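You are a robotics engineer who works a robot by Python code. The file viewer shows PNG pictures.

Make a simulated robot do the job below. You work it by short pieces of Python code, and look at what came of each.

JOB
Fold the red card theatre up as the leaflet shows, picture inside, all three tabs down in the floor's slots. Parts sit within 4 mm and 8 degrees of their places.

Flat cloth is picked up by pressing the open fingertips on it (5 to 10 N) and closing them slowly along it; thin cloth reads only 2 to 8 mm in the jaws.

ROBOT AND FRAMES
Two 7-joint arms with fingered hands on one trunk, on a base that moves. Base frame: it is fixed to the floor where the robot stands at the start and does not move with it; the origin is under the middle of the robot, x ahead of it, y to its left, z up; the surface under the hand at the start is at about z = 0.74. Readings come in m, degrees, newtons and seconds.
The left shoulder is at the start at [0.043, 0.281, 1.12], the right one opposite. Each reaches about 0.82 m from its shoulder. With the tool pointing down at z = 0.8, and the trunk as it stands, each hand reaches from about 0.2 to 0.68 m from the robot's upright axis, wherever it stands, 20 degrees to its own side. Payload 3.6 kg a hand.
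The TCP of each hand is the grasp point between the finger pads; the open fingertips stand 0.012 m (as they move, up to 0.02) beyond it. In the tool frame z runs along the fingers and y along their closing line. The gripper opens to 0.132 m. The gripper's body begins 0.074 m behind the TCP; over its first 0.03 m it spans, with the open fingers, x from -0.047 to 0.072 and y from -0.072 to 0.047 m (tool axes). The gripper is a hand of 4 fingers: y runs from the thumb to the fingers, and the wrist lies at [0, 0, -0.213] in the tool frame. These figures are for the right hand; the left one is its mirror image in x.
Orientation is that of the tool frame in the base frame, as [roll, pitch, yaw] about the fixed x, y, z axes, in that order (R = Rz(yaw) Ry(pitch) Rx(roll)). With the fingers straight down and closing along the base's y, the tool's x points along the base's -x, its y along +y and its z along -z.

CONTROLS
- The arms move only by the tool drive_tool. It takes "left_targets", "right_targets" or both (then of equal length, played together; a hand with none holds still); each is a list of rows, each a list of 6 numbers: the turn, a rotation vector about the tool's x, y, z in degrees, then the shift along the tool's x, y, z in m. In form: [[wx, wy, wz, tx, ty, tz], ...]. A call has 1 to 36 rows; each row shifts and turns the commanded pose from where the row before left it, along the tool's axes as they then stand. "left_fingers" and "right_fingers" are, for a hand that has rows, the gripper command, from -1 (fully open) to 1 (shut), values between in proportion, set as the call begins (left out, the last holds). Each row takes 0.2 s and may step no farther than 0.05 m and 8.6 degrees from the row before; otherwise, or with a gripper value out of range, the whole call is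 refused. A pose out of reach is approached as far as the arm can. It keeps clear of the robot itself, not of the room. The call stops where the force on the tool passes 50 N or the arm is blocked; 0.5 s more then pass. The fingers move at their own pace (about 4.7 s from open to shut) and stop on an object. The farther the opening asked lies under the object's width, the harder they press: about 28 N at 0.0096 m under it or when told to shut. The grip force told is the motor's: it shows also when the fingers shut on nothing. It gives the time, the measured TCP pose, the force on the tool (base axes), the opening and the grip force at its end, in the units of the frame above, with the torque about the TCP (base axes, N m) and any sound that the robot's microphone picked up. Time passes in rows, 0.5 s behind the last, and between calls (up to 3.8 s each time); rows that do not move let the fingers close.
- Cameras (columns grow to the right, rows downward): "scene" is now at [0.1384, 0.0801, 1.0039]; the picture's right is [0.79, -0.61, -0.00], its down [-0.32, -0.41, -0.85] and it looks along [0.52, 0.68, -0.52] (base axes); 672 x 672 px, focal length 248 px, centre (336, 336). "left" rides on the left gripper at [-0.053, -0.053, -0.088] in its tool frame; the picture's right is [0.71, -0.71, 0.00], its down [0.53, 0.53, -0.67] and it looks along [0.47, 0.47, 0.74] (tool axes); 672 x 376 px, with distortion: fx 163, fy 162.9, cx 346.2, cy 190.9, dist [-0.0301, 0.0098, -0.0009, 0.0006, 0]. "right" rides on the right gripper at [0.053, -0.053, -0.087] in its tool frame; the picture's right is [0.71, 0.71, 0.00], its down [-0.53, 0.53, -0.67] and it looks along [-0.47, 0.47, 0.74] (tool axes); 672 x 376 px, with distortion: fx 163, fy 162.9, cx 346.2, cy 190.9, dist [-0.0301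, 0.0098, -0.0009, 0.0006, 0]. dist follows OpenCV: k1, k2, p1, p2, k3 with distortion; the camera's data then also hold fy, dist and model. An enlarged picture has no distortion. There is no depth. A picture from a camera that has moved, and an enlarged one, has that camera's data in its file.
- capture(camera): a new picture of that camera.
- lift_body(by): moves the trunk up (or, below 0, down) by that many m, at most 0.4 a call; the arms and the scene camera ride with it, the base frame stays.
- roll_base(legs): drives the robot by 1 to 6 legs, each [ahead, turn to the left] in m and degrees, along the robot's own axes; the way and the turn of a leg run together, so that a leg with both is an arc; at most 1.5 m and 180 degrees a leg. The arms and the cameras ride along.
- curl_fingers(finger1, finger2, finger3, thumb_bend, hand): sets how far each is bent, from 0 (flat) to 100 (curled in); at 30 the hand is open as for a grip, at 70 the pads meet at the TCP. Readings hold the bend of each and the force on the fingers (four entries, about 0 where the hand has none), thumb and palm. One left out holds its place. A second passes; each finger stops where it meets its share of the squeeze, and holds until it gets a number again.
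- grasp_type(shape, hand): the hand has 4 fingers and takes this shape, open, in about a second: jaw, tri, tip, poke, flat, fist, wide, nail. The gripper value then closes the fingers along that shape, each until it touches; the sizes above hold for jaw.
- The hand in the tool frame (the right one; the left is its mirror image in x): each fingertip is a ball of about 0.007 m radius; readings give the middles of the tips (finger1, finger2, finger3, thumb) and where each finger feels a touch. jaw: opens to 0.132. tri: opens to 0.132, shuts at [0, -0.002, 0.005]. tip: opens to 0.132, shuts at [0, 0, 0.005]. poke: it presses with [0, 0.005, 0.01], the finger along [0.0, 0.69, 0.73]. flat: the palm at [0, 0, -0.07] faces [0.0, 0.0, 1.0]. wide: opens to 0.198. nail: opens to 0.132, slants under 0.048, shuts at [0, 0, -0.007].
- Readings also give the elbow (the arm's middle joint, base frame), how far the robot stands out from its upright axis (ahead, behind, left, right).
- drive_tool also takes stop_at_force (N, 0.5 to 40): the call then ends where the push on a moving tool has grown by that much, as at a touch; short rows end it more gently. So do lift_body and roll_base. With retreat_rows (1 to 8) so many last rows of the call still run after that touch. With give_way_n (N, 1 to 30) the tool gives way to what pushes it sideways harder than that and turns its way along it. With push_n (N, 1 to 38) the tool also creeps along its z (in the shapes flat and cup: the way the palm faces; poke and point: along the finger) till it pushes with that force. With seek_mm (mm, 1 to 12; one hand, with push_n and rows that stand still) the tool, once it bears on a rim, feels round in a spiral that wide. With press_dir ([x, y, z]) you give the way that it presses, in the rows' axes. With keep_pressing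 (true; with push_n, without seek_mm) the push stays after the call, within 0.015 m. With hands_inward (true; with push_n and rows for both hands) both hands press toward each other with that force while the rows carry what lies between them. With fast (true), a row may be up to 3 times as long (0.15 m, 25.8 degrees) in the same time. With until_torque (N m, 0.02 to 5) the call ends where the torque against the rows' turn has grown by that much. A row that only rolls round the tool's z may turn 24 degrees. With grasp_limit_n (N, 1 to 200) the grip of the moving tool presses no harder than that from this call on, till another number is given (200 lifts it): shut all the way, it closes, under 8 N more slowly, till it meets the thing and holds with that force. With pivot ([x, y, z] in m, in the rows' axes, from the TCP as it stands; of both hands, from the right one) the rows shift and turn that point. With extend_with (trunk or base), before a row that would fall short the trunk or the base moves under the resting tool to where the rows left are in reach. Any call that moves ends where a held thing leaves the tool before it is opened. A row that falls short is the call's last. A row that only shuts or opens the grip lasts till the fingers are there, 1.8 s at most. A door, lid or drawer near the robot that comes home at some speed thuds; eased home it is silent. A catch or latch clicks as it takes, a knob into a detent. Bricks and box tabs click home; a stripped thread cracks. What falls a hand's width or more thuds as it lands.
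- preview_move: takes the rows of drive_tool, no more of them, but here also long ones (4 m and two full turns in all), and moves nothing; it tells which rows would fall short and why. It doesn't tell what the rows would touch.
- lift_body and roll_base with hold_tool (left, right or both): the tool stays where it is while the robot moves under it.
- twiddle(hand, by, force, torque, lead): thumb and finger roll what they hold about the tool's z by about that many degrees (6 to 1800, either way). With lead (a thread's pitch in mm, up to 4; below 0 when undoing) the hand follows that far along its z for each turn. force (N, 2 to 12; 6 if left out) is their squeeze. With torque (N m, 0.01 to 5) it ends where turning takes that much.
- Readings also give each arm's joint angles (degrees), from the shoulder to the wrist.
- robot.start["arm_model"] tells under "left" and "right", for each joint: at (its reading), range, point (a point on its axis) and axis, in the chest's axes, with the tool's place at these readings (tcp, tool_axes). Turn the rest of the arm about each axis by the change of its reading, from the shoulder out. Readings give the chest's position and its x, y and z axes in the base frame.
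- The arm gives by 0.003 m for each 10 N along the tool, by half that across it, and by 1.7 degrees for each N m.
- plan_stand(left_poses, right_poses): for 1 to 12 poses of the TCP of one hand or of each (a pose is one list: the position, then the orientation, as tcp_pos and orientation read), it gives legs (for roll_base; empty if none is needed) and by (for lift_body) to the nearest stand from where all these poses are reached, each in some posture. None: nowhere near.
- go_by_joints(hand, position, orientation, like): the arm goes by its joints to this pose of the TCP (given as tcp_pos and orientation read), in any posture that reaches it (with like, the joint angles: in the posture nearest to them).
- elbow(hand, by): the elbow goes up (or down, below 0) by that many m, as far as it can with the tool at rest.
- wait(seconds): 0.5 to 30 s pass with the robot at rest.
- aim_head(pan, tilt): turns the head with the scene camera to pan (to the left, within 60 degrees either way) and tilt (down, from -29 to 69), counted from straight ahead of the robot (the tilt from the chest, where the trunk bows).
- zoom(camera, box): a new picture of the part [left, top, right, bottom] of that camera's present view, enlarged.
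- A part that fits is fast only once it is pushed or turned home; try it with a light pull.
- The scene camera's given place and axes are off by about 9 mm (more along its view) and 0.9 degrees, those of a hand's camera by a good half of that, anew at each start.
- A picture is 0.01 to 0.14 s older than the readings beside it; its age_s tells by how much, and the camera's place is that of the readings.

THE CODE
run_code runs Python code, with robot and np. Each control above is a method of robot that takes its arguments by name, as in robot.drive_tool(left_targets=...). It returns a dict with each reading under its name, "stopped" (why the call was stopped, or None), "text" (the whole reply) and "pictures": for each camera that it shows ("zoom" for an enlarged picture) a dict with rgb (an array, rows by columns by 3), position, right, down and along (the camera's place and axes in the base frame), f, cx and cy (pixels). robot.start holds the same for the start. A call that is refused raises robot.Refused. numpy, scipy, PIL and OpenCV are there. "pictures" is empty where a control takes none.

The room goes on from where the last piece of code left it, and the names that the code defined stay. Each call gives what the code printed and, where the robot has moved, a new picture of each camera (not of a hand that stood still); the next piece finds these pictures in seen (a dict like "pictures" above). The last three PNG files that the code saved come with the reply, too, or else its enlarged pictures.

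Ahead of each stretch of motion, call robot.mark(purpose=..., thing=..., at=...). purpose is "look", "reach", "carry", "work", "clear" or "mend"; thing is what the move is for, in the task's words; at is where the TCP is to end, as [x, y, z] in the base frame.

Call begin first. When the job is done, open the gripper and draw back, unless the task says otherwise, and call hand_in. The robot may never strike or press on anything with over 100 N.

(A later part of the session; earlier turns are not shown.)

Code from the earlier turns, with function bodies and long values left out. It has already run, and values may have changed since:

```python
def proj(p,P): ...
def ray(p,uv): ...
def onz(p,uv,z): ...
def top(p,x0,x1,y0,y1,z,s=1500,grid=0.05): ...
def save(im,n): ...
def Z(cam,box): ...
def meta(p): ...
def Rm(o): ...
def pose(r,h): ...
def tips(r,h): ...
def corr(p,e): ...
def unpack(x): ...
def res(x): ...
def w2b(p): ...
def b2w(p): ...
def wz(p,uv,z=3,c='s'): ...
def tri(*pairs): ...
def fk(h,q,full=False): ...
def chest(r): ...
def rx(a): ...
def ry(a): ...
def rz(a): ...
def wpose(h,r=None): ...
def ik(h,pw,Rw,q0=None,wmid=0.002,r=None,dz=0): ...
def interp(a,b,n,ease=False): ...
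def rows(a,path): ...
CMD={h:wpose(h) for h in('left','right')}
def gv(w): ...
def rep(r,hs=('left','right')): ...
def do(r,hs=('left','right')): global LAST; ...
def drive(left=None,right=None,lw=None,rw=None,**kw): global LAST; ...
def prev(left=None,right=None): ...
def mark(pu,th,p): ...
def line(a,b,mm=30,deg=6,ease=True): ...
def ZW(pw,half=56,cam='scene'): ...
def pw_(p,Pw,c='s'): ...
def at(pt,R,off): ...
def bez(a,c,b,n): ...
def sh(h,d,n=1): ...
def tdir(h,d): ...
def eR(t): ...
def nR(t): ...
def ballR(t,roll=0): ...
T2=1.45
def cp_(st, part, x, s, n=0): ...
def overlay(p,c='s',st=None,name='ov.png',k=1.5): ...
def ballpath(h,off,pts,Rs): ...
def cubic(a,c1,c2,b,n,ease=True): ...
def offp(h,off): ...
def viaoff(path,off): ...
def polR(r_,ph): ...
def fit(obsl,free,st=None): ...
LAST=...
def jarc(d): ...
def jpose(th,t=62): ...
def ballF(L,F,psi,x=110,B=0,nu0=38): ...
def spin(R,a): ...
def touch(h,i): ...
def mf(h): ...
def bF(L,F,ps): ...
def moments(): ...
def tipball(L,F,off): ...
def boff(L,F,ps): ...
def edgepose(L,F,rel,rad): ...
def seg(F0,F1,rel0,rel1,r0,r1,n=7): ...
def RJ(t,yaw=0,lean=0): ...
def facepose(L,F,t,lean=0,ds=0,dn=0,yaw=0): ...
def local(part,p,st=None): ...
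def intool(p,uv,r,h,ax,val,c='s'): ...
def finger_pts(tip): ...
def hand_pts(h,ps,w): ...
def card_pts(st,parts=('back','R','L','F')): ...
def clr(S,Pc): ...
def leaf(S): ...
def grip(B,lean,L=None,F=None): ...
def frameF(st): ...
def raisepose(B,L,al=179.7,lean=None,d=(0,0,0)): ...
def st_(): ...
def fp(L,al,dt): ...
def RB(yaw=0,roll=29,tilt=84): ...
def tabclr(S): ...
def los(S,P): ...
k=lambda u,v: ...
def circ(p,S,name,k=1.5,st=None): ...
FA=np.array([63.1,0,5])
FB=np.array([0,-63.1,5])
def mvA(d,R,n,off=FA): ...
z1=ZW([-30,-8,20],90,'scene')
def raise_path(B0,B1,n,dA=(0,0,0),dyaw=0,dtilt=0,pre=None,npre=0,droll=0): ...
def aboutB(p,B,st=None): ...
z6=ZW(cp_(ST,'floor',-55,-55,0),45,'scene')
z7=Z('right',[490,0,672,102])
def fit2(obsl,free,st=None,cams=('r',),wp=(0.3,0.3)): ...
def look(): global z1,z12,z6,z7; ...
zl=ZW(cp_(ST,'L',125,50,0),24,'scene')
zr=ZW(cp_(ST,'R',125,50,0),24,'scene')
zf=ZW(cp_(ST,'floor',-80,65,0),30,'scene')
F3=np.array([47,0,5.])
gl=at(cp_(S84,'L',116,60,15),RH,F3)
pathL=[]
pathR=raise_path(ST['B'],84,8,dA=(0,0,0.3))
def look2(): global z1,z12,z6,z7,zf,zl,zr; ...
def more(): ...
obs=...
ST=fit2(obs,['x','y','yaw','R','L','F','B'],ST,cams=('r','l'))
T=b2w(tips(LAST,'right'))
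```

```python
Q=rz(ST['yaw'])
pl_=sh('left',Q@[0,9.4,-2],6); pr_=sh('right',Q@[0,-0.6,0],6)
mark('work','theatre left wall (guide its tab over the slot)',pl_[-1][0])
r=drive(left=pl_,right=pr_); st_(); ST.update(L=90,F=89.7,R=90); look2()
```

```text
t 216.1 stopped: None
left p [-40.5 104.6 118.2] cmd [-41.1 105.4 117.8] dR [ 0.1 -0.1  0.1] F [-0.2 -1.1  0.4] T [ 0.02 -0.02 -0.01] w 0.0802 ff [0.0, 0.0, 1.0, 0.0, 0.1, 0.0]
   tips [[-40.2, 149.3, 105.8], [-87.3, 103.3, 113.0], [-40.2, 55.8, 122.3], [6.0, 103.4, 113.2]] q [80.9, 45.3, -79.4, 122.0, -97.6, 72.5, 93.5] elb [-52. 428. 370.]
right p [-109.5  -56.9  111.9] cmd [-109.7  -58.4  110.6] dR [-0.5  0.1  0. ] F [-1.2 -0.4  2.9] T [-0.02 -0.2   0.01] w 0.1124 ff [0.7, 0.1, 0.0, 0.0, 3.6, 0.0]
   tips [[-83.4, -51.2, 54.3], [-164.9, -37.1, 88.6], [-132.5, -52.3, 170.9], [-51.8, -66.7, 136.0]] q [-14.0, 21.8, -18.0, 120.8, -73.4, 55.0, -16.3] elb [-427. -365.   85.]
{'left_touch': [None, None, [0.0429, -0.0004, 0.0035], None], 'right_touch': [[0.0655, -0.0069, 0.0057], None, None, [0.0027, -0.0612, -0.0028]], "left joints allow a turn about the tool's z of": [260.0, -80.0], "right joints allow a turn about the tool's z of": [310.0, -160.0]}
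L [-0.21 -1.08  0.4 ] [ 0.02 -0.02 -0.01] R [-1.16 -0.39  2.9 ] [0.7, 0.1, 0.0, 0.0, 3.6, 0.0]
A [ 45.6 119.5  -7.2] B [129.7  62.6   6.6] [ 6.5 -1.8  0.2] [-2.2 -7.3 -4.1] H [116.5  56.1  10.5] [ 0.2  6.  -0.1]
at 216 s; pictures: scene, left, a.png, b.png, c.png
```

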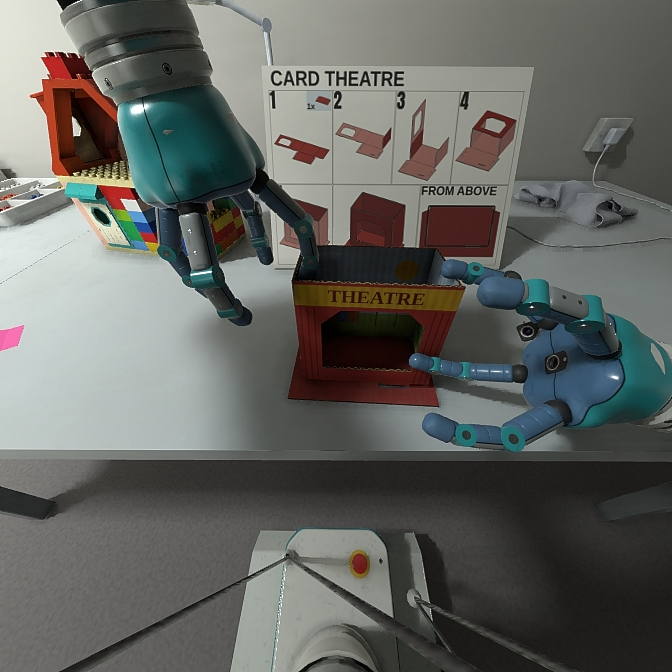

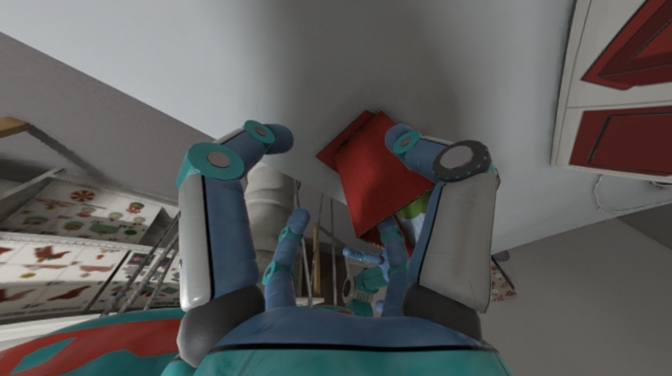

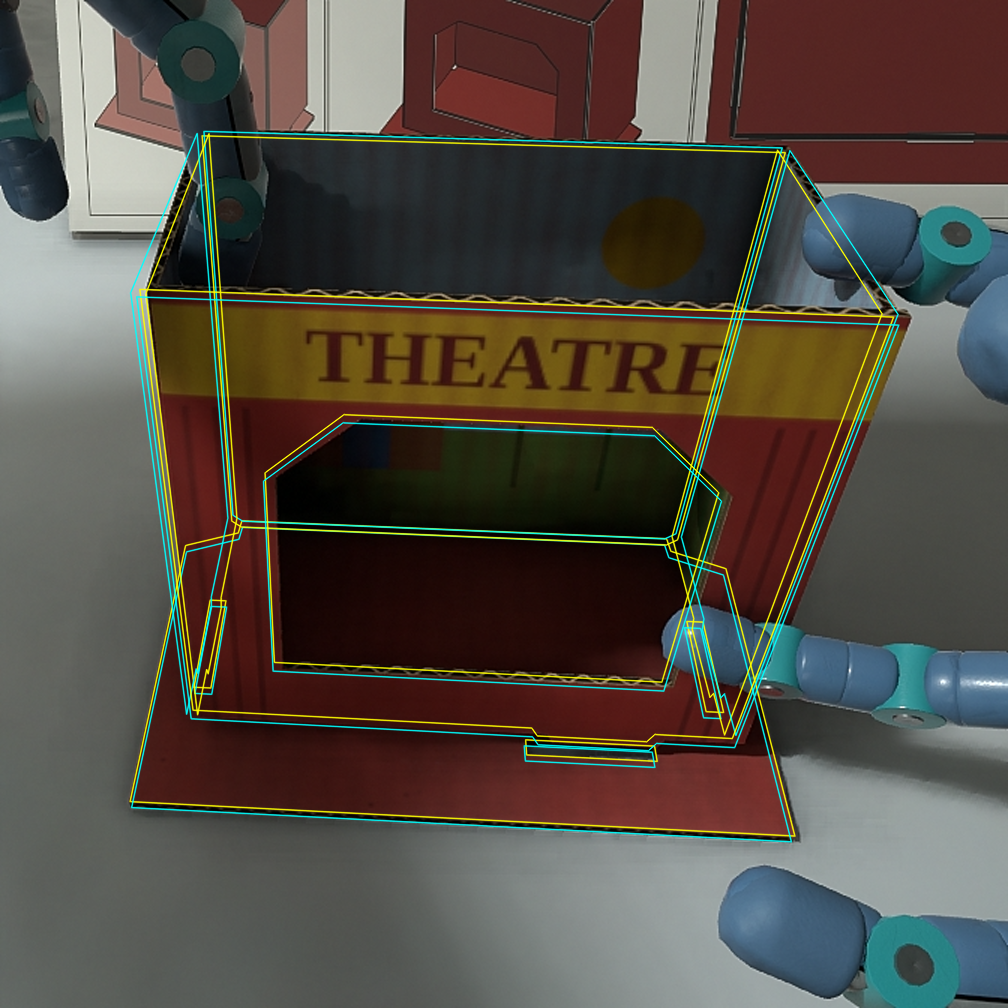

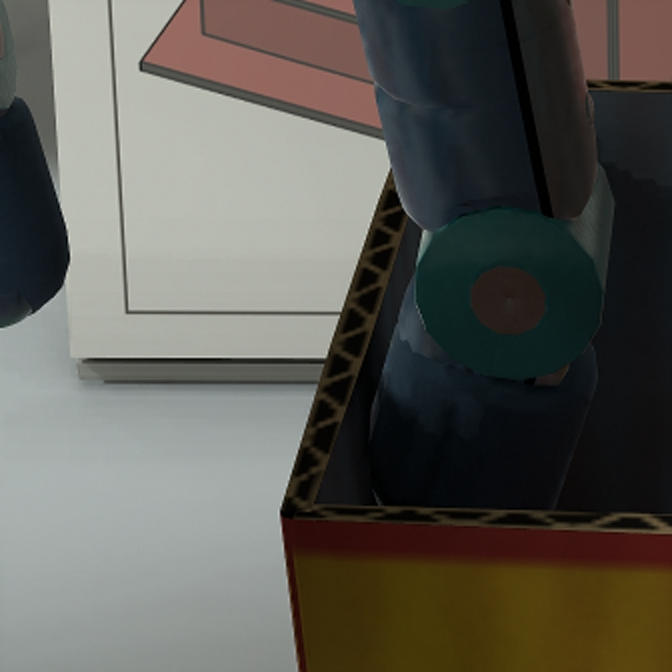

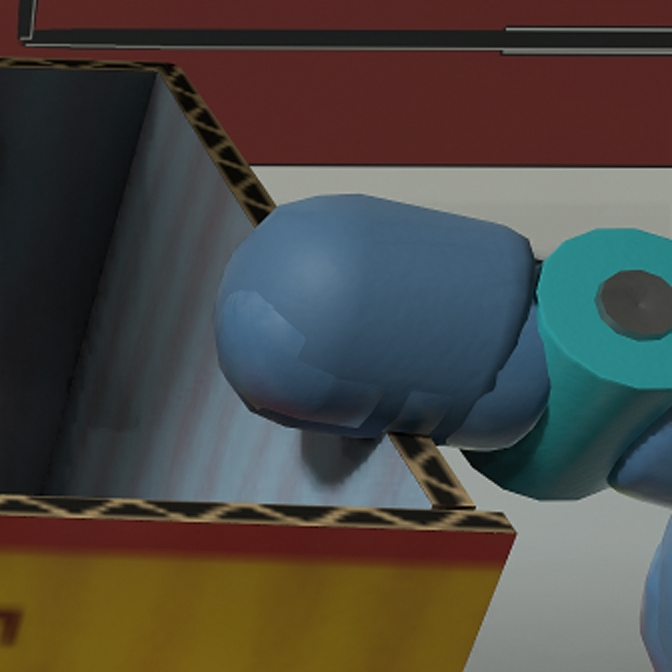

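```python
more()
```

```text
at 216 s; pictures: a.png, b.png, c.png
```

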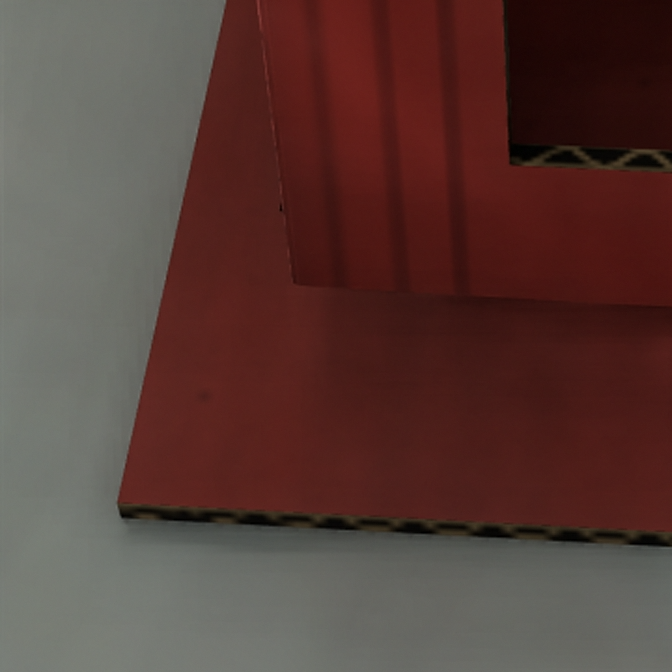

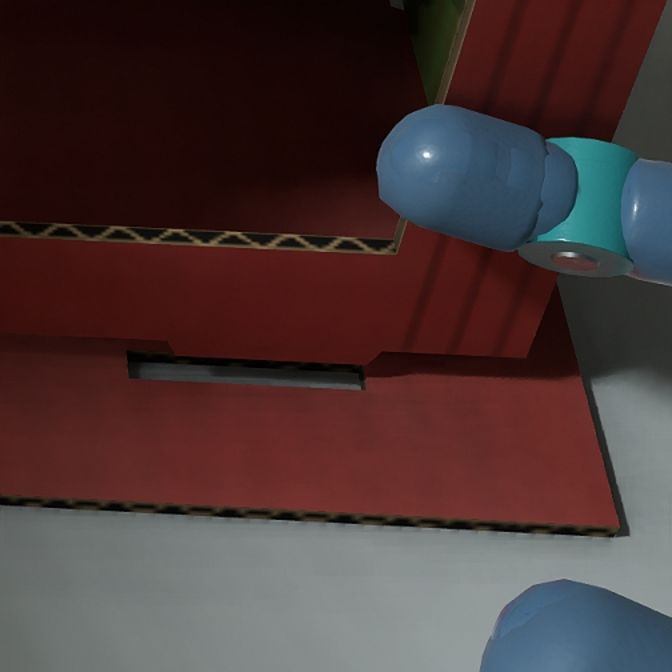

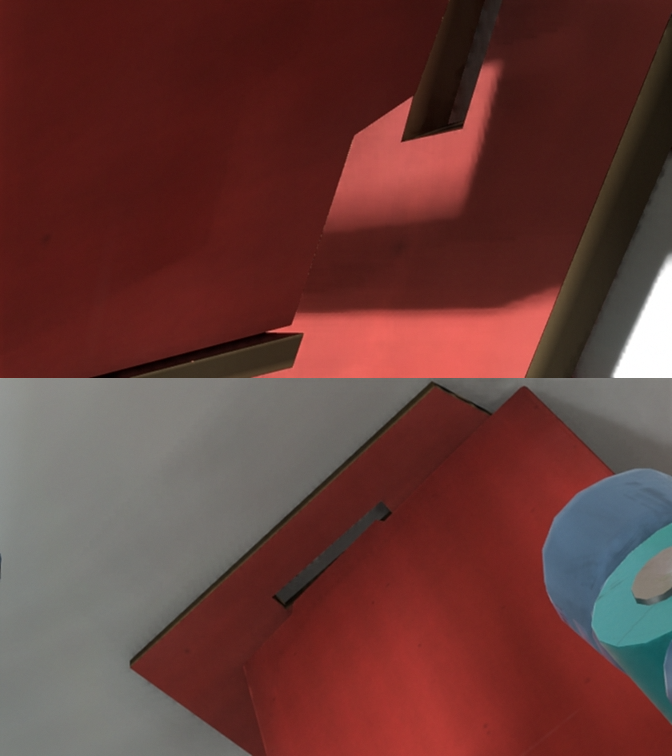

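```python
obs=[('s',zl,[(('L',125.2,80.1,-T2),(281,510)),(('L',125.2,78.65,T2),(317,504)),(('F',125.2,0,-T2),(294,519)),(('L',125.2,0,-T2),('L',125.2,80,-T2),(391,170))]),
('s',zr,[(('R',125.2,0,-T2),(178,68)),(('R',125.2,78.3,T2),(433,505)),(('R',125.2,78.3,-T2),(476,507)),(('F',125.2,140.3,-T2),(518,534)),(('F',125.2,140.3,T2),(503,512))]),
('s',zf,[(('floor',-101.7,83.2,T2),(118,503)),(('floor',-65.4,72.4,T2),(280,211)),(('F',22.5,22.2,-T2),(510,165)),(('F',2.3,0,-T2),(296,284)),(('floor',-101.7,83.2,T2),('floor',-20,83.2,T2),(224,0))]),
('s',z6,[(('floor',-82,-52.2,T2),(367,390)),(('floor',-82,-18.2,T2),(129,378)),(('floor',-77.3,-18.2,T2),(127,350)),(('F',2.3,140.3,-T2),(528,358)),(('F',22.5,118.3,-T2),(398,254)),(('floor',-101.7,-83.2,T2),(619,527))])]
ST=fit(obs,['x','y','yaw','R','L','F','B'],ST)
print(local('F',cp_(ST,'R',50,78.3,0)))
def tabs(st):
    s=dict(st,B=90)
    for part,ss in(('L',(37.3,63)),('R',(37.3,63)),('F',(90.6,119))): print(part,[local('floor',cp_(s,part,-0.8,v,0),s)[:2].tolist() for v in ss])
tabs(ST)
```

```text
{'x': 2.58, 'y': -5.99, 'yaw': -2.88, 'R': 89.97, 'L': 91.92, 'F': 87.95, 'B': 84.65, 'z': 0, 'roll': 0, 'pitch': 0} res [-4.8 -0.   4.3 -3.2 -0.8  1.4 -0.6 -0.4  2.1 -0.3  0.5  0.3 -0.1 -1.3 -0.3 -1.   0.3 -0.3  0.2  1.  -0.5  1.  -1.7  3.6  3.5 -2.4 -0.4 -0.5 -0.6 -0.2 -0.7
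  0.1  0.1  1.3  1.3  1.2 -0.9 -1.2]
[ 50.  137.4   2.1]
L [[-37.3, 68.8], [-63.0, 67.9]]
R [[-37.3, -70.0], [-63.0, -70.0]]
F [[-80.3, -23.3], [-80.3, -51.7]]
at 216 s; pictures: none, as the robot has not moved
```

```python
def hook_path(B0,B1,n,dy=0,npre=0):
    h=offp('left',F3)[0]; Q=rz(ST['yaw']); R=CMD['left'][1]; out=[]
    for i in range(1,npre+1): out.append(at(h+Q@[0,dy*i/npre,0],R,F3))
    for i in range(1,n+1):
        t=i/n; tb=0.5*t+0.5*(3*t*t-2*t**3); out.append(at(aboutB((h+Q@[0,dy*(1 if npre else t),0],R),(B1-B0)*tb)[0],R,F3))
    return out
pl_=hook_path(ST['B'],87.8,6,2.2,3); pr_=[CMD['right']]*3+raise_path(ST['B'],87.8,6,dA=(0,0,-0.5))
mark('work','theatre box (lower its tabs into the slots)',pr_[-1][0])
r=drive(left=pl_,right=pr_); st_(); print(r['text'][:300]); ST.update(L=90,F=90,R=90,B=87.8); look2()
```

```text
t 218.4 stopped: None
left p [-45.9 108.6 114.5] cmd [-47.6 107.9 115.1] dR [ 0.1 -0.1  0.1] F [-0.6 -1.  -1. ] T [-0.01  0.02  0.  ] w 0.0789 ff [0.0, 0.0, 0.0, 0.0, 0.0, 0.1]
   tips [[-45.6, 153.3, 102.1], [-92.7, 107.3, 109.3], [-46.4, 62.6, 117.4], [0.6, 107.4, 109.5]] q [80.3, 45.7, -79.8, 123.4, -98.6, 72.3, 94.5] elb [-53. 431. 370.]
right p [-114.2  -56.8  106.6] cmd [-115.1  -58.1  104.4] dR [-0.4 -0.5  0.2] F [ 1.2 -0.9  6.1] T [-0.12 -0.22  0.05] w 0.1132 ff [0.6, 0.0, 0.1, 0.0, 5.4, 0.0]
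   tips [[-84.5, -51.0, 50.8], [-168.0, -37.1, 79.7], [-141.1, -52.2, 164.0], [-55.2, -67.3, 135.1]] q [-15.1, 20.3, -17.3, 119.7, -73.0, 57.3, -21.5] elb [-433. -357.   82.]
{'right_touch': [[0.0702, -0.004, 0.0054], None, None, [0.0037, -0.0643, -0.0035]], "left joints allow a turn about the tool's z of": [260.0, -80.0], "right joints allow a turn about the tool's z of": [310.0, -150.0]}
L [-0.6  -0.97 -1.  ] [-0.01  0.02  0.  ] R [ 1.2  -0.87  6.1 ] [0.6, 0.0, 0.1, 0.0, 5.4, 0.0]
time_s: 218.4
left_tcp_pos: [0.353, 0.5765, 0.8553]
left_orientation: [-179.9, -9.9, -73.6]
left_ft_force: [-0.3, -1.1, -1.0]
left_torque: [-0.02, 0.02, 0.0]
left_gripper_width: 0.0789
left_finger_force: 0.0
left_shape: wide
left_bend: [46.0, 46.0, 46.0, 46.0]
left_finger forces: [0.0, 0.0, 0.0, 0.0
A [ 46.1 119.3  -6.5] B [131.5  59.7   5.9] [ 5.9 -1.4 -4.9] [-2.  -7.8 -4.6] H [113.8  56.8   4. ] None
at 218 s; pictures: scene, right, left, a.png, b.png, c.png
```

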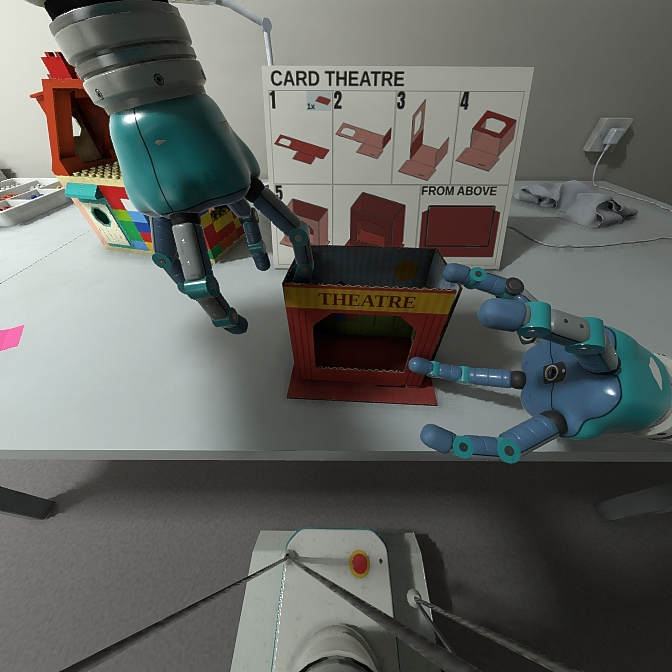

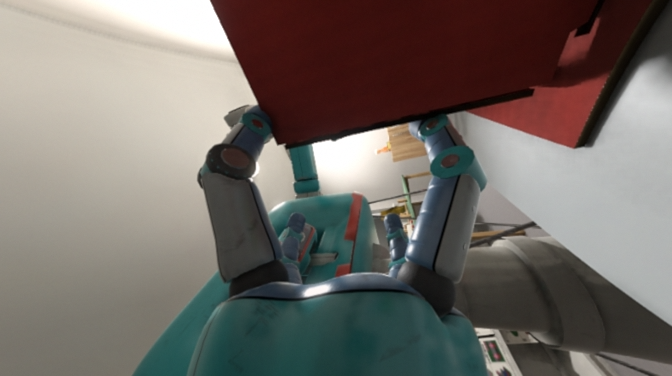

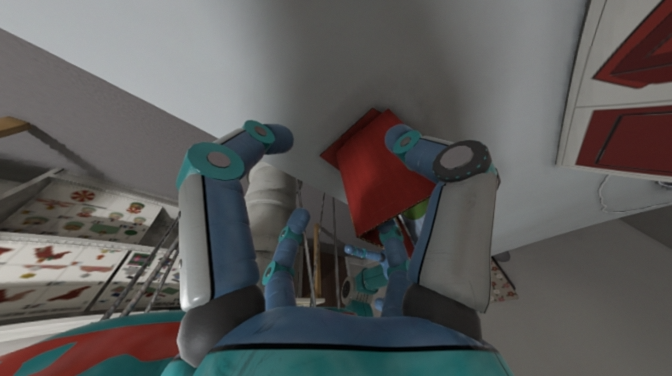

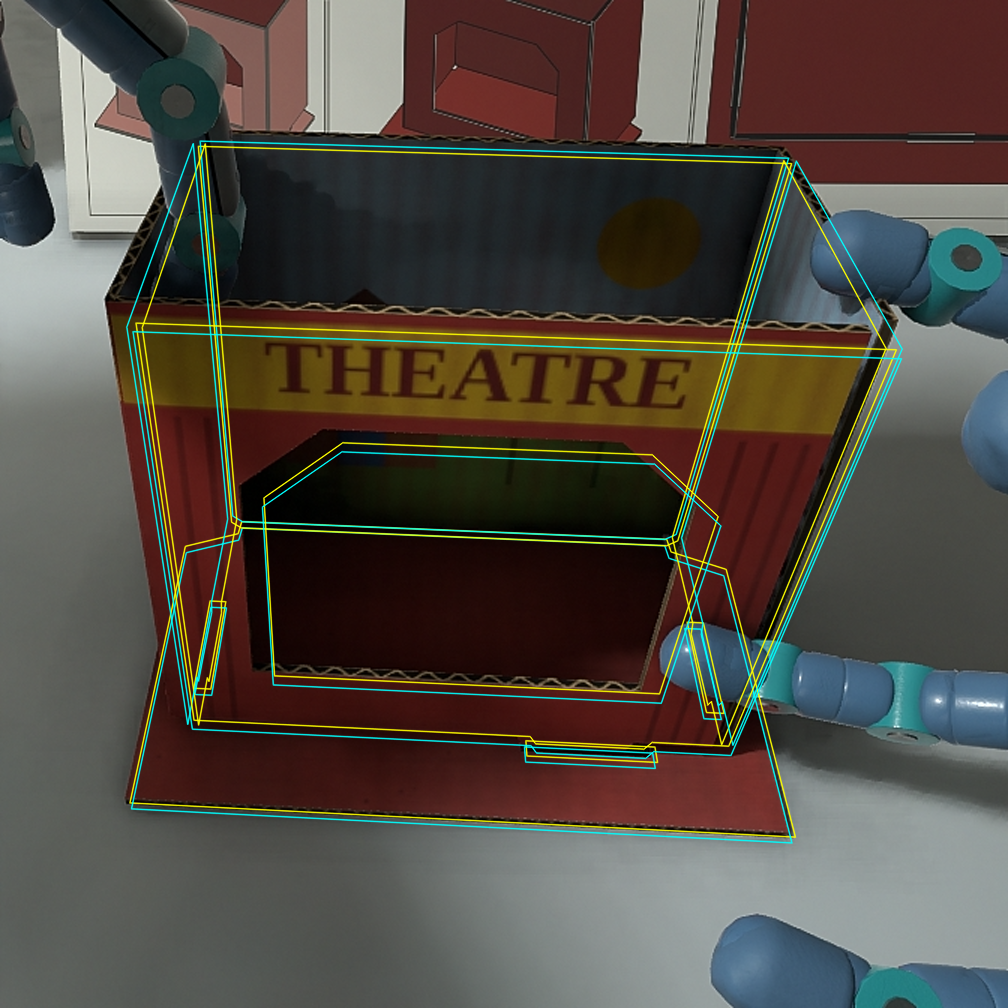

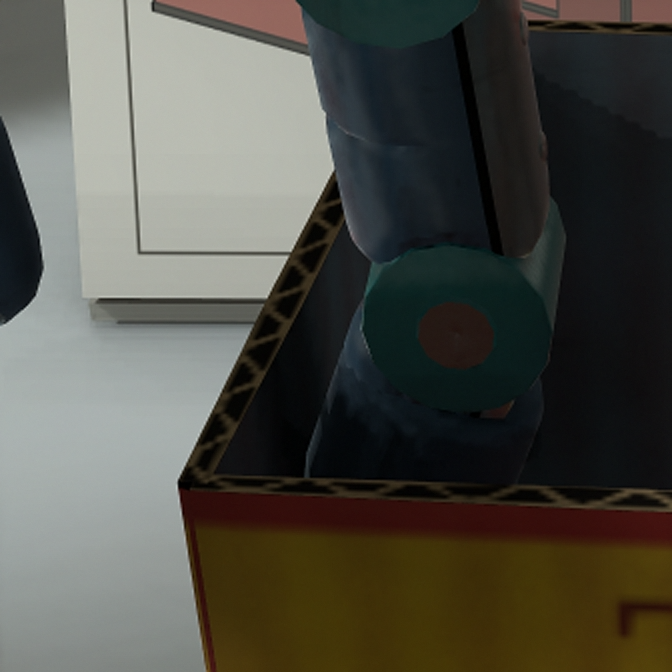

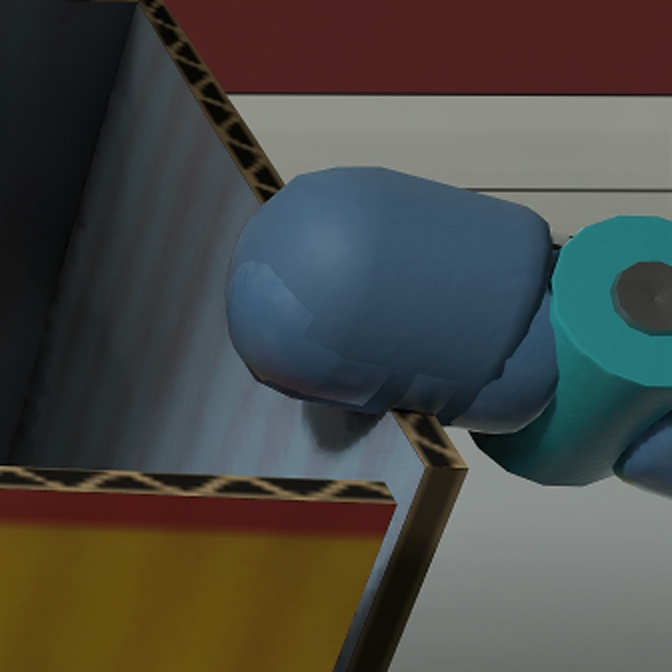

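```python
more()
```

```text
at 218 s; pictures: a.png, b.png, c.png
```

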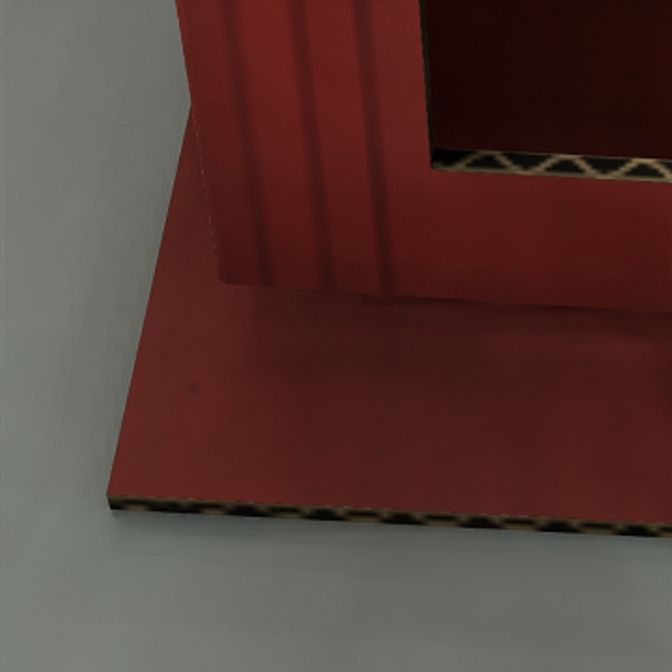

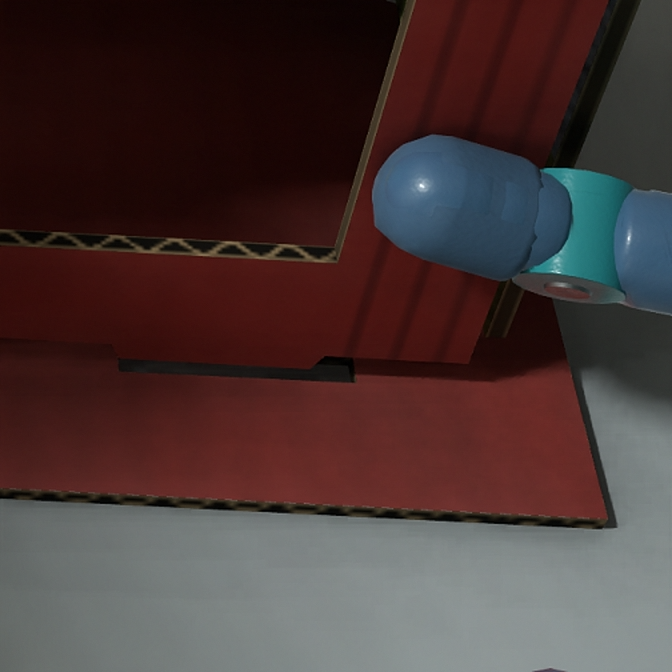

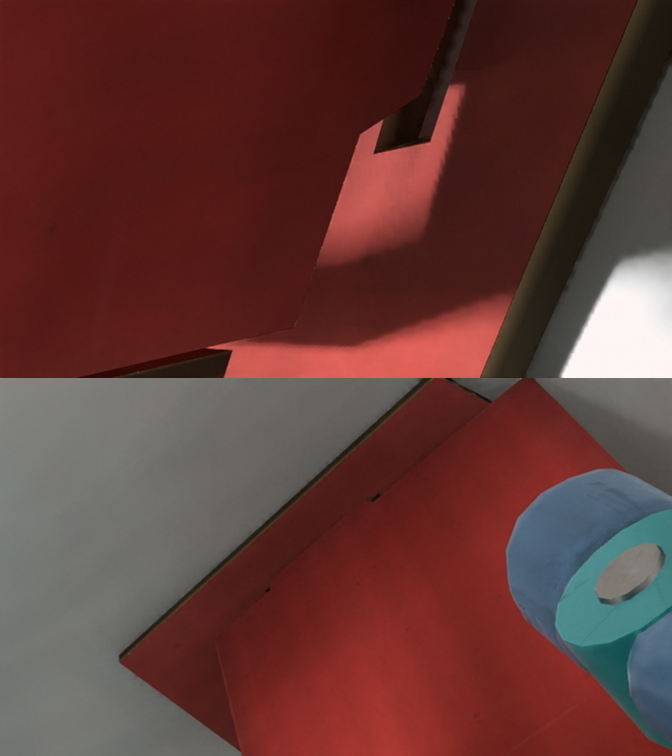

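```python
obs=[('s',zl,[(('L',125.2,80.1,-T2),(178,480)),(('L',125.2,78.65,T2),(214,474)),(('F',125.2,0,-T2),(189,490)),(('L',125.2,0,-T2),('L',125.2,80,-T2),(334,172)),(('back',125.2,70,T2),('back',125.2,0,T2),(600,32))]),
('s',zr,[(('R',125.2,0,-T2),('R',125.2,78,-T2),(160,0)),(('R',125.2,78.3,T2),(427,466)),(('R',125.2,78.3,-T2),(469,469)),(('F',125.2,140.3,-T2),(398,505)),(('F',125.2,140.3,T2),(385,483))]),
('s',zf,[(('floor',-101.7,83.2,T2),(107,493)),(('F',22.5,22.2,-T2),(431,170)),(('F',2.3,0,-T2),(224,283)),(('floor',-101.7,83.2,T2),('floor',-20,83.2,T2),(191,105))]),
('s',z6,[(('floor',-82,-52.2,T2),(356,383)),(('floor',-82,-18.2,T2),(119,372)),(('F',2.3,140.3,-T2),(470,363)),(('F',22.5,118.3,-T2),(338,262)),(('floor',-101.7,-83.2,T2),(608,519))])]
ST=fit(obs,['x','y','yaw','R','L','F','B'],ST); tabs(ST)
_=fit(obs,['x','y','yaw','R','L','F','B','z','roll','pitch'],ST)
print(local('F',cp_(ST,'R',50,78.3,0)))
T=b2w(tips(LAST,'right')); print('A',local('F',T[0]),'B',local('R',T[3]),local('F',offp('right',FA)[0]),local('R',offp('right',FB)[0]),'H',local('L',b2w(tips(LAST,'left'))[2]),local('L',offp('left',F3)[0]))
circ(zl,[np.r_[b2w(tips(LAST,'left'))[2],7],np.r_[offp('left',F3)[0],7]],'a.png'); print(LAST['left_fingertips'])
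```

```text
{'x': 3.89, 'y': -4.81, 'yaw': -2.88, 'R': 88.81, 'L': 87.23, 'F': 91.96, 'B': 85.91, 'z': 0, 'roll': 0, 'pitch': 0} res [-3.1 -1.7  7.4 -3.7  1.7  0.1  3.8 -9.  -4.9 -0.7  1.5  0.6 -0.4 -5.   0.6 -4.7 -0.2  0.4 -0.3  1.2 -1.7  3.1  3.1 -1.5  0.8 -0.4  0.3 -1.1 -0.3  4.5  1.
  3.2 -1.  -0.9]
L [[-37.3, 71.8], [-62.9, 73.0]]
R [[-37.3, -70.8], [-63.0, -71.3]]
F [[-81.3, -16.7], [-81.7, -45.1]]
{'x': 3.94, 'y': -4.56, 'yaw': -2.72, 'R': 89.15, 'L': 87.18, 'F': 92.1, 'B': 85.66, 'z': 0.87, 'roll': 0.1, 'pitch': -0.6} res [-5.6 -0.8  5.2 -3.  -0.6  1.2 -0.8 -2.6  1.3 -0.8  2.2  0.7  0.3  0.   0.1  0.1 -1.   0.5  1.9  0.3 -2.6  1.5  2.   0.3  0.4 -1.2  0.1 -1.5 -0.9  1.1  0.9
  0.8 -1.8 -1.4]
[ 50.  145.5   3.8]
A [ 43.1 124.6  -7.5] B [129.3  65.1   6. ] [ 40.3 126.5  -9.4] [125.4  68.4   4.9] H [111.8  61.4   8.2] [112.7  62.4  10.2]
[[-0.0462, -0.0004, 0.0046], [0.0003, 0.0468, 0.0053], [0.0458, 0.0006, 0.0051], [0.0004, -0.0465, 0.0053]]
at 218 s; pictures: a.png
```

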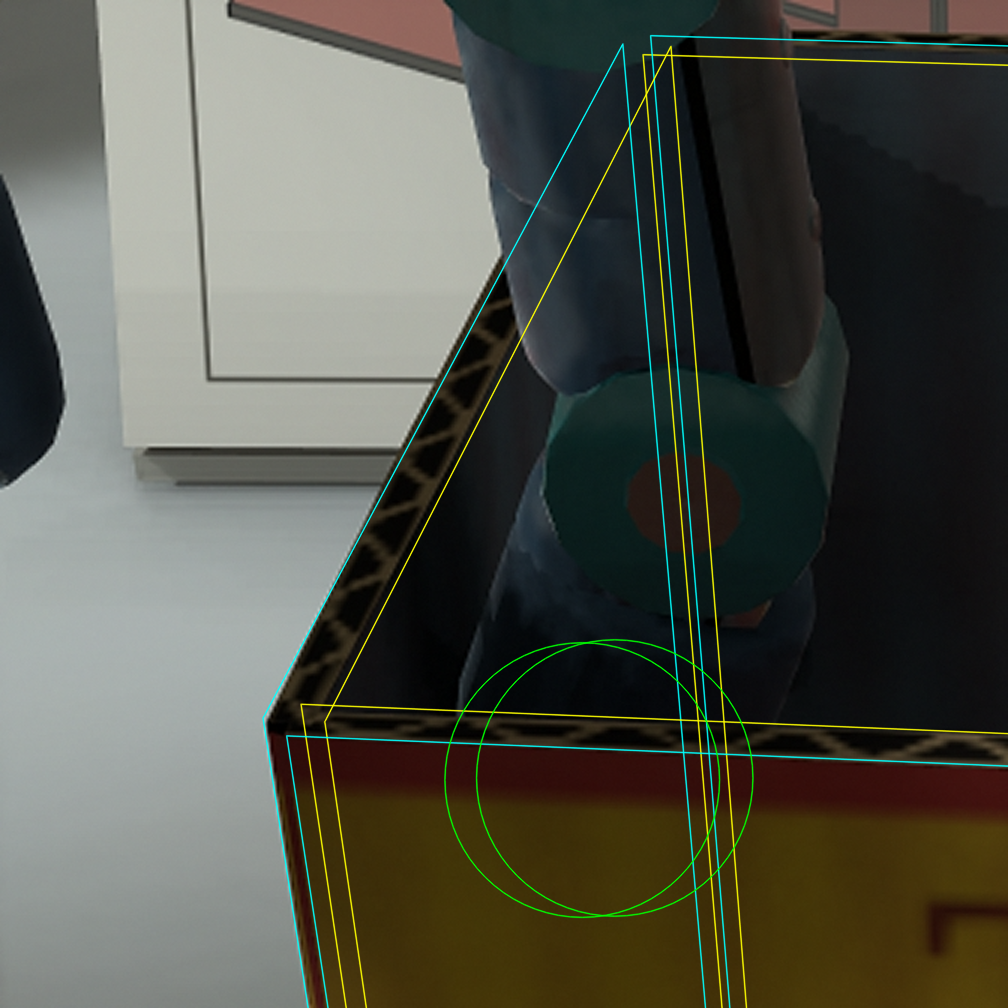

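```python
F2=np.array([0,46.8,5.2]); ST['B']=85.8; ST['R']=89
S=dict(ST,L=90,F=90); R_=CMD['left'][1]
h0=offp('left',F2)[0]; print(local('L',h0))
h1=cp_(S,'L',104,66,-15.5); h2=cp_(S,'L',104,66,-8.7)
pl_=[at(h0+(h1-h0)*t+np.array([0,5,0])*4*t*(1-t),R_,F2) for t in(0.12,0.32,0.56,0.78,0.92,1)]+[at(h1+(h2-h1)*t,R_,F2) for t in(0.3,0.5,0.66,0.8,0.91,1)]
pr_=raise_path(85.8,84.2,5,dA=(0,0.5,0))
Pc=card_pts(ST); print([round(clr(hand_pts('left',p,80),Pc),1) for p in pl_], local('L',pl_[-1][0]+R_@F3))
assert min(clr(hand_pts('left',p,80),Pc) for p in pl_[1:6])>1.5
mark('mend','theatre left wall (nudge its tab over the slot)',pl_[-1][0])
r=drive(left=pl_,right=pr_); st_(); ST.update(L=90,F=89.6,R=89.5); look2(); print(touch('left',1))
```

```text
[100.6 113.1 -31.3]
[1.9, 3.4, 7.5, 11.5, 6.9, 3.9, 1.9, 0.5, -0.5, -1.5, -2.2, -2.8] [115.9  16.   36. ]
t 221.2 stopped: None
left p [ -2.2  77.4 115.7] cmd [ -3.5  77.6 115.1] dR [ 0.  -0.1  0. ] F [0.6 1.2 0. ] T [ 0.02  0.02 -0.07] w 0.0789 ff [0.0, 1.0, 0.1, 0.0, 0.1, 0.0]
   tips [[-1.8, 122.1, 103.2], [-47.7, 76.8, 110.5], [-2.8, 31.4, 118.7], [44.3, 76.1, 110.7]] q [81.9, 39.4, -78.9, 110.8, -95.7, 72.9, 87.9] elb [-41. 399. 366.]
right p [-112.7  -57.7  108.8] cmd [-112.1  -57.8  107.6] dR [-0.6 -0.1 -0. ] F [-0.1 -1.2  4.3] T [-0.05 -0.12 -0.05] w 0.1129 ff [0.4, 0.0, 0.0, 0.0, 3.3, 0.0]
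   tips [[-85.0, -52.1, 52.0], [-167.4, -37.8, 83.8], [-137.5, -52.9, 167.1], [-55.8, -67.1, 134.5]] q [-14.8, 20.7, -17.5, 120.5, -73.8, 56.1, -18.5] elb [-431. -358.   82.]
{'left_touch': [None, [0.0058, 0.0473, 0.0062], None, None], 'right_touch': [[0.0689, -0.0044, 0.0056], None, None, [0.0041, -0.0618, -0.0027]], "left joints allow a turn about the tool's z of": [260.0, -80.0], "right joints allow a turn about the tool's z of": [310.0, -150.0]}
L [0.56 1.19 0.  ] [ 0.02  0.02 -0.07] R [-0.14 -1.21  4.3 ] [0.4, 0.0, 0.0, 0.0, 3.3, 0.0]
A [ 44.1 121.7  -8.9] B [128.6  66.    5.4] [ 5.6 -1.3 -3.7] [-1.  -7.7 -5. ] H [116.3  17.1  34.2] None
[-1.8 -6.3  0.1]
at 221 s; pictures: scene, left, a.png, b.png, c.png
```

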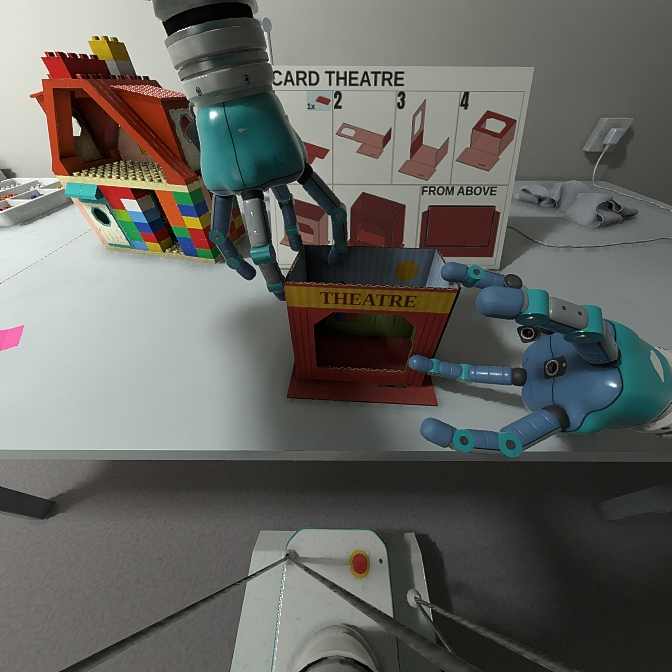

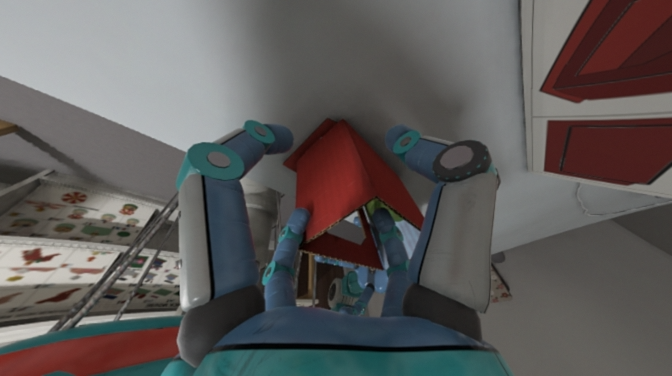

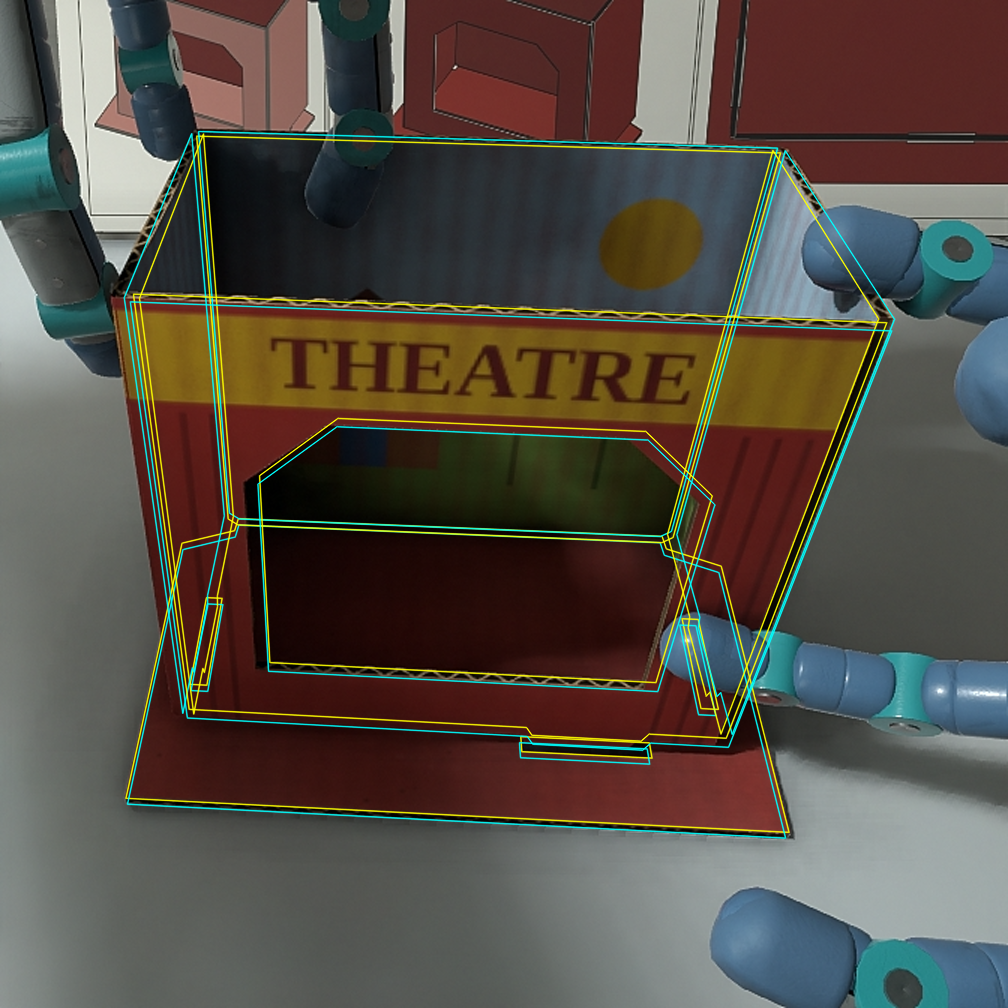

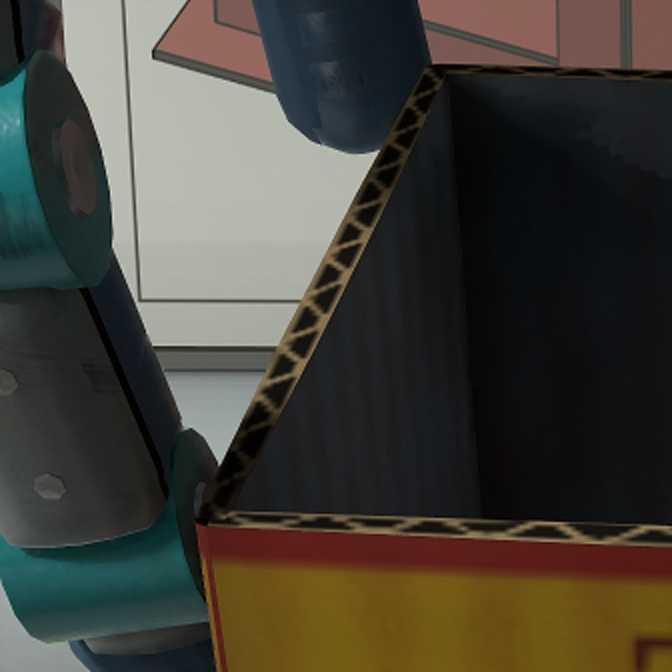

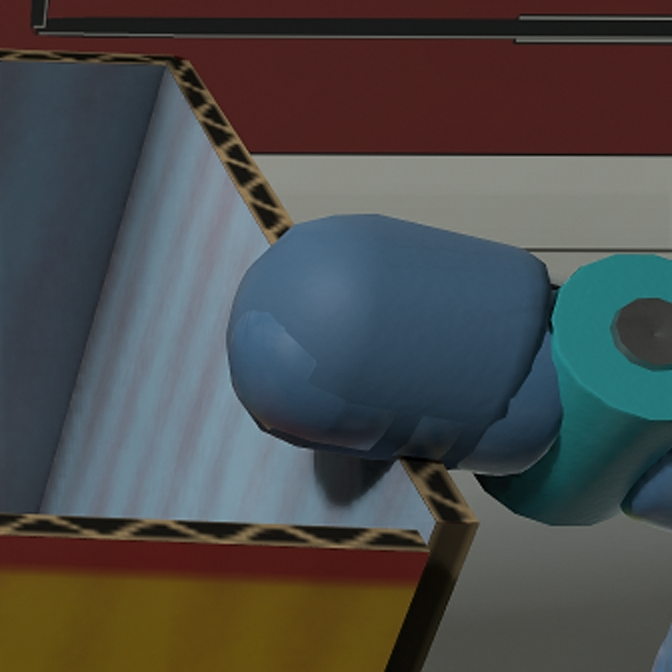

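```python
more()
```

```text
at 221 s; pictures: a.png, b.png, c.png
```

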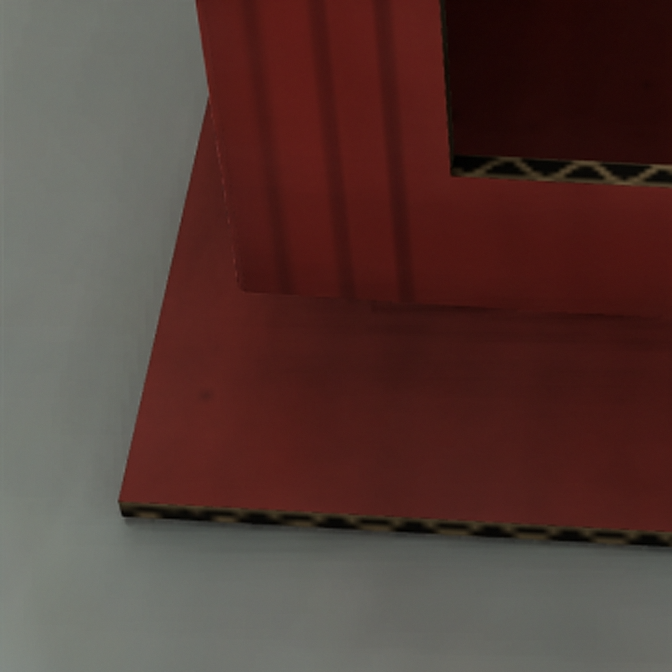

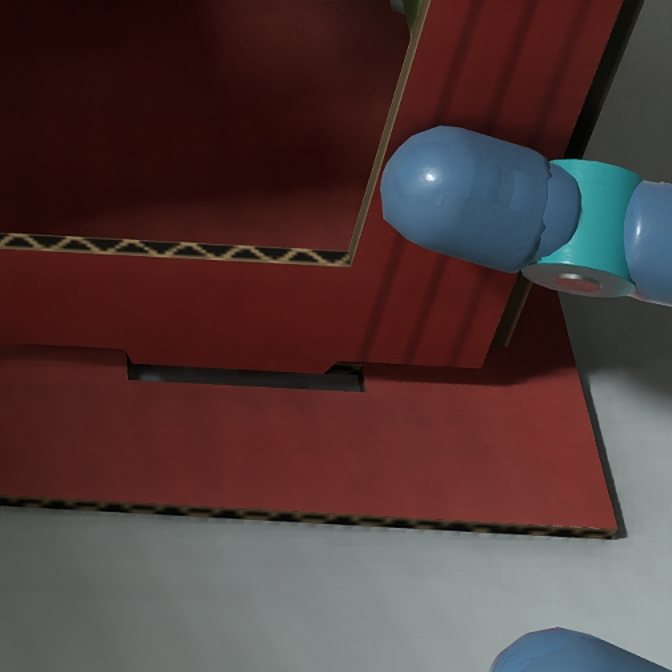

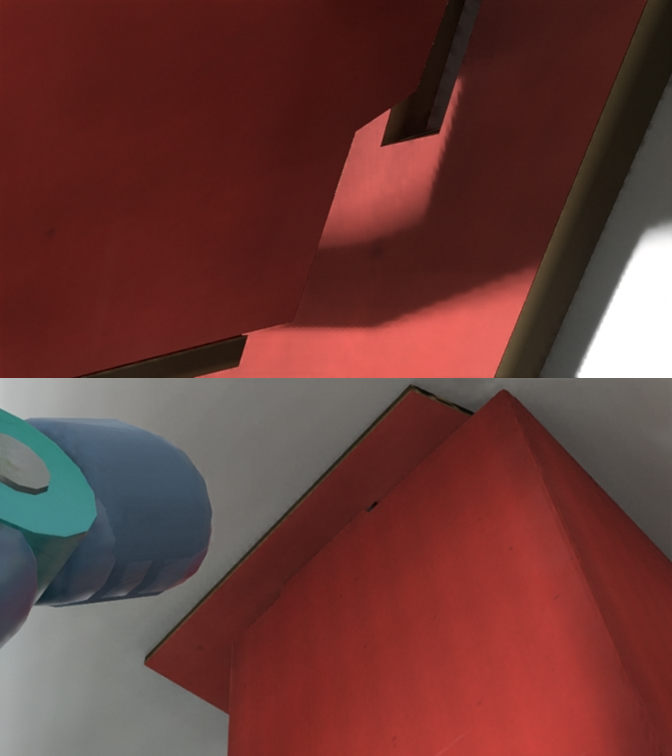

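```python
obs=[('s',zl,[(('L',125.2,80.1,-T2),(196,517)),(('L',125.2,78.65,T2),(232,511)),(('F',125.2,0,-T2),(207,526)),(('L',125.2,0,-T2),('L',125.2,80,-T2),(425,68)),(('back',125.2,70,T2),('back',125.2,0,T2),(600,80))]),
('s',zr,[(('R',125.2,0,-T2),('R',125.2,78,-T2),(188,62)),(('R',125.2,78.3,T2),(437,519)),(('R',125.2,78.3,-T2),(480,522)),(('F',125.2,140.3,-T2),(431,551)),(('F',125.2,140.3,T2),(419,529))]),
('s',zf,[(('floor',-101.7,83.2,T2),(119,501)),(('F',22.5,22.2,-T2),(452,176)),(('F',2.3,0,-T2),(244,291)),(('floor',-101.7,83.2,T2),('floor',-20,83.2,T2),(207,100))]),
('s',z6,[(('floor',-82,-52.2,T2),(365,392)),(('floor',-82,-18.2,T2),(128,379)),(('F',2.3,140.3,-T2),(483,368)),(('F',22.5,118.3,-T2),(351,266)),(('floor',-101.7,-83.2,T2),(617,529))])]
_=fit(obs,['x','y','yaw','R','L','F','B','z','roll','pitch'],ST)
ST=fit(obs,['x','y','yaw','R','L','F','B'],ST); tabs(ST)
print(local('F',cp_(ST,'R',50,78.3,0)))
T=b2w(tips(LAST,'right')); print('A',local('F',T[0]),'B',local('R',T[3]),local('F',offp('right',FA)[0]),local('R',offp('right',FB)[0]),'H',local('L',b2w(tips(LAST,'left'))[1]),local('L',offp('left',F2)[0]))
z13=ZW(cp_(ST,'floor',-40,70,2),22,'left'); z14=Z('right',[540,0,640,56]); save(np.vstack([z13['rgb'],z14['rgb']]),'a.png')
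```

```text
{'x': 3.82, 'y': -5.06, 'yaw': -2.94, 'R': 89.94, 'L': 87.66, 'F': 92.0, 'B': 85.62, 'z': 0.4, 'roll': 0.16, 'pitch': -0.17} res [-5.4 -1.6  5.1 -3.6 -0.3  1.1 -2.6 -1.7  0.4 -0.4  2.4  0.2  1.   0.   0.4 -1.2 -0.1  0.7  1.1  0.1 -2.1  1.3  2.2 -1.   1.2 -0.8  0.6 -0.  -0.2  0.4  2.1
  0.4 -0.9 -1.4]
{'x': 3.87, 'y': -5.29, 'yaw': -3.13, 'R': 89.62, 'L': 87.83, 'F': 91.77, 'B': 85.65, 'z': 0, 'roll': 0, 'pitch': 0} res [-4.8 -1.5  5.5 -3.5  0.1  1.1 -0.4 -5.  -2.4 -0.3  1.5  0.2 -0.  -2.6  0.6 -3.6  0.2  0.6 -0.4  1.7 -2.2  3.7  2.  -2.5  0.8 -0.1  0.1  0.3  1.3  2.3  2.9
  1.7 -1.2 -0.6]
L [[-37.3, 71.4], [-63.0, 72.4]]
R [[-37.3, -70.2], [-63.0, -70.4]]
F [[-80.7, -17.6], [-80.9, -46.0]]
[ 50.  143.5   2.8]
A [ 43.9 124.6  -8.8] B [128.4  66.1   5.5] [ 42.4 125.   -9. ] [127.   65.2   4.7] H [104.5  64.4  -6.8] [103.8  66.9  -6.4]
at 221 s; pictures: a.png
```

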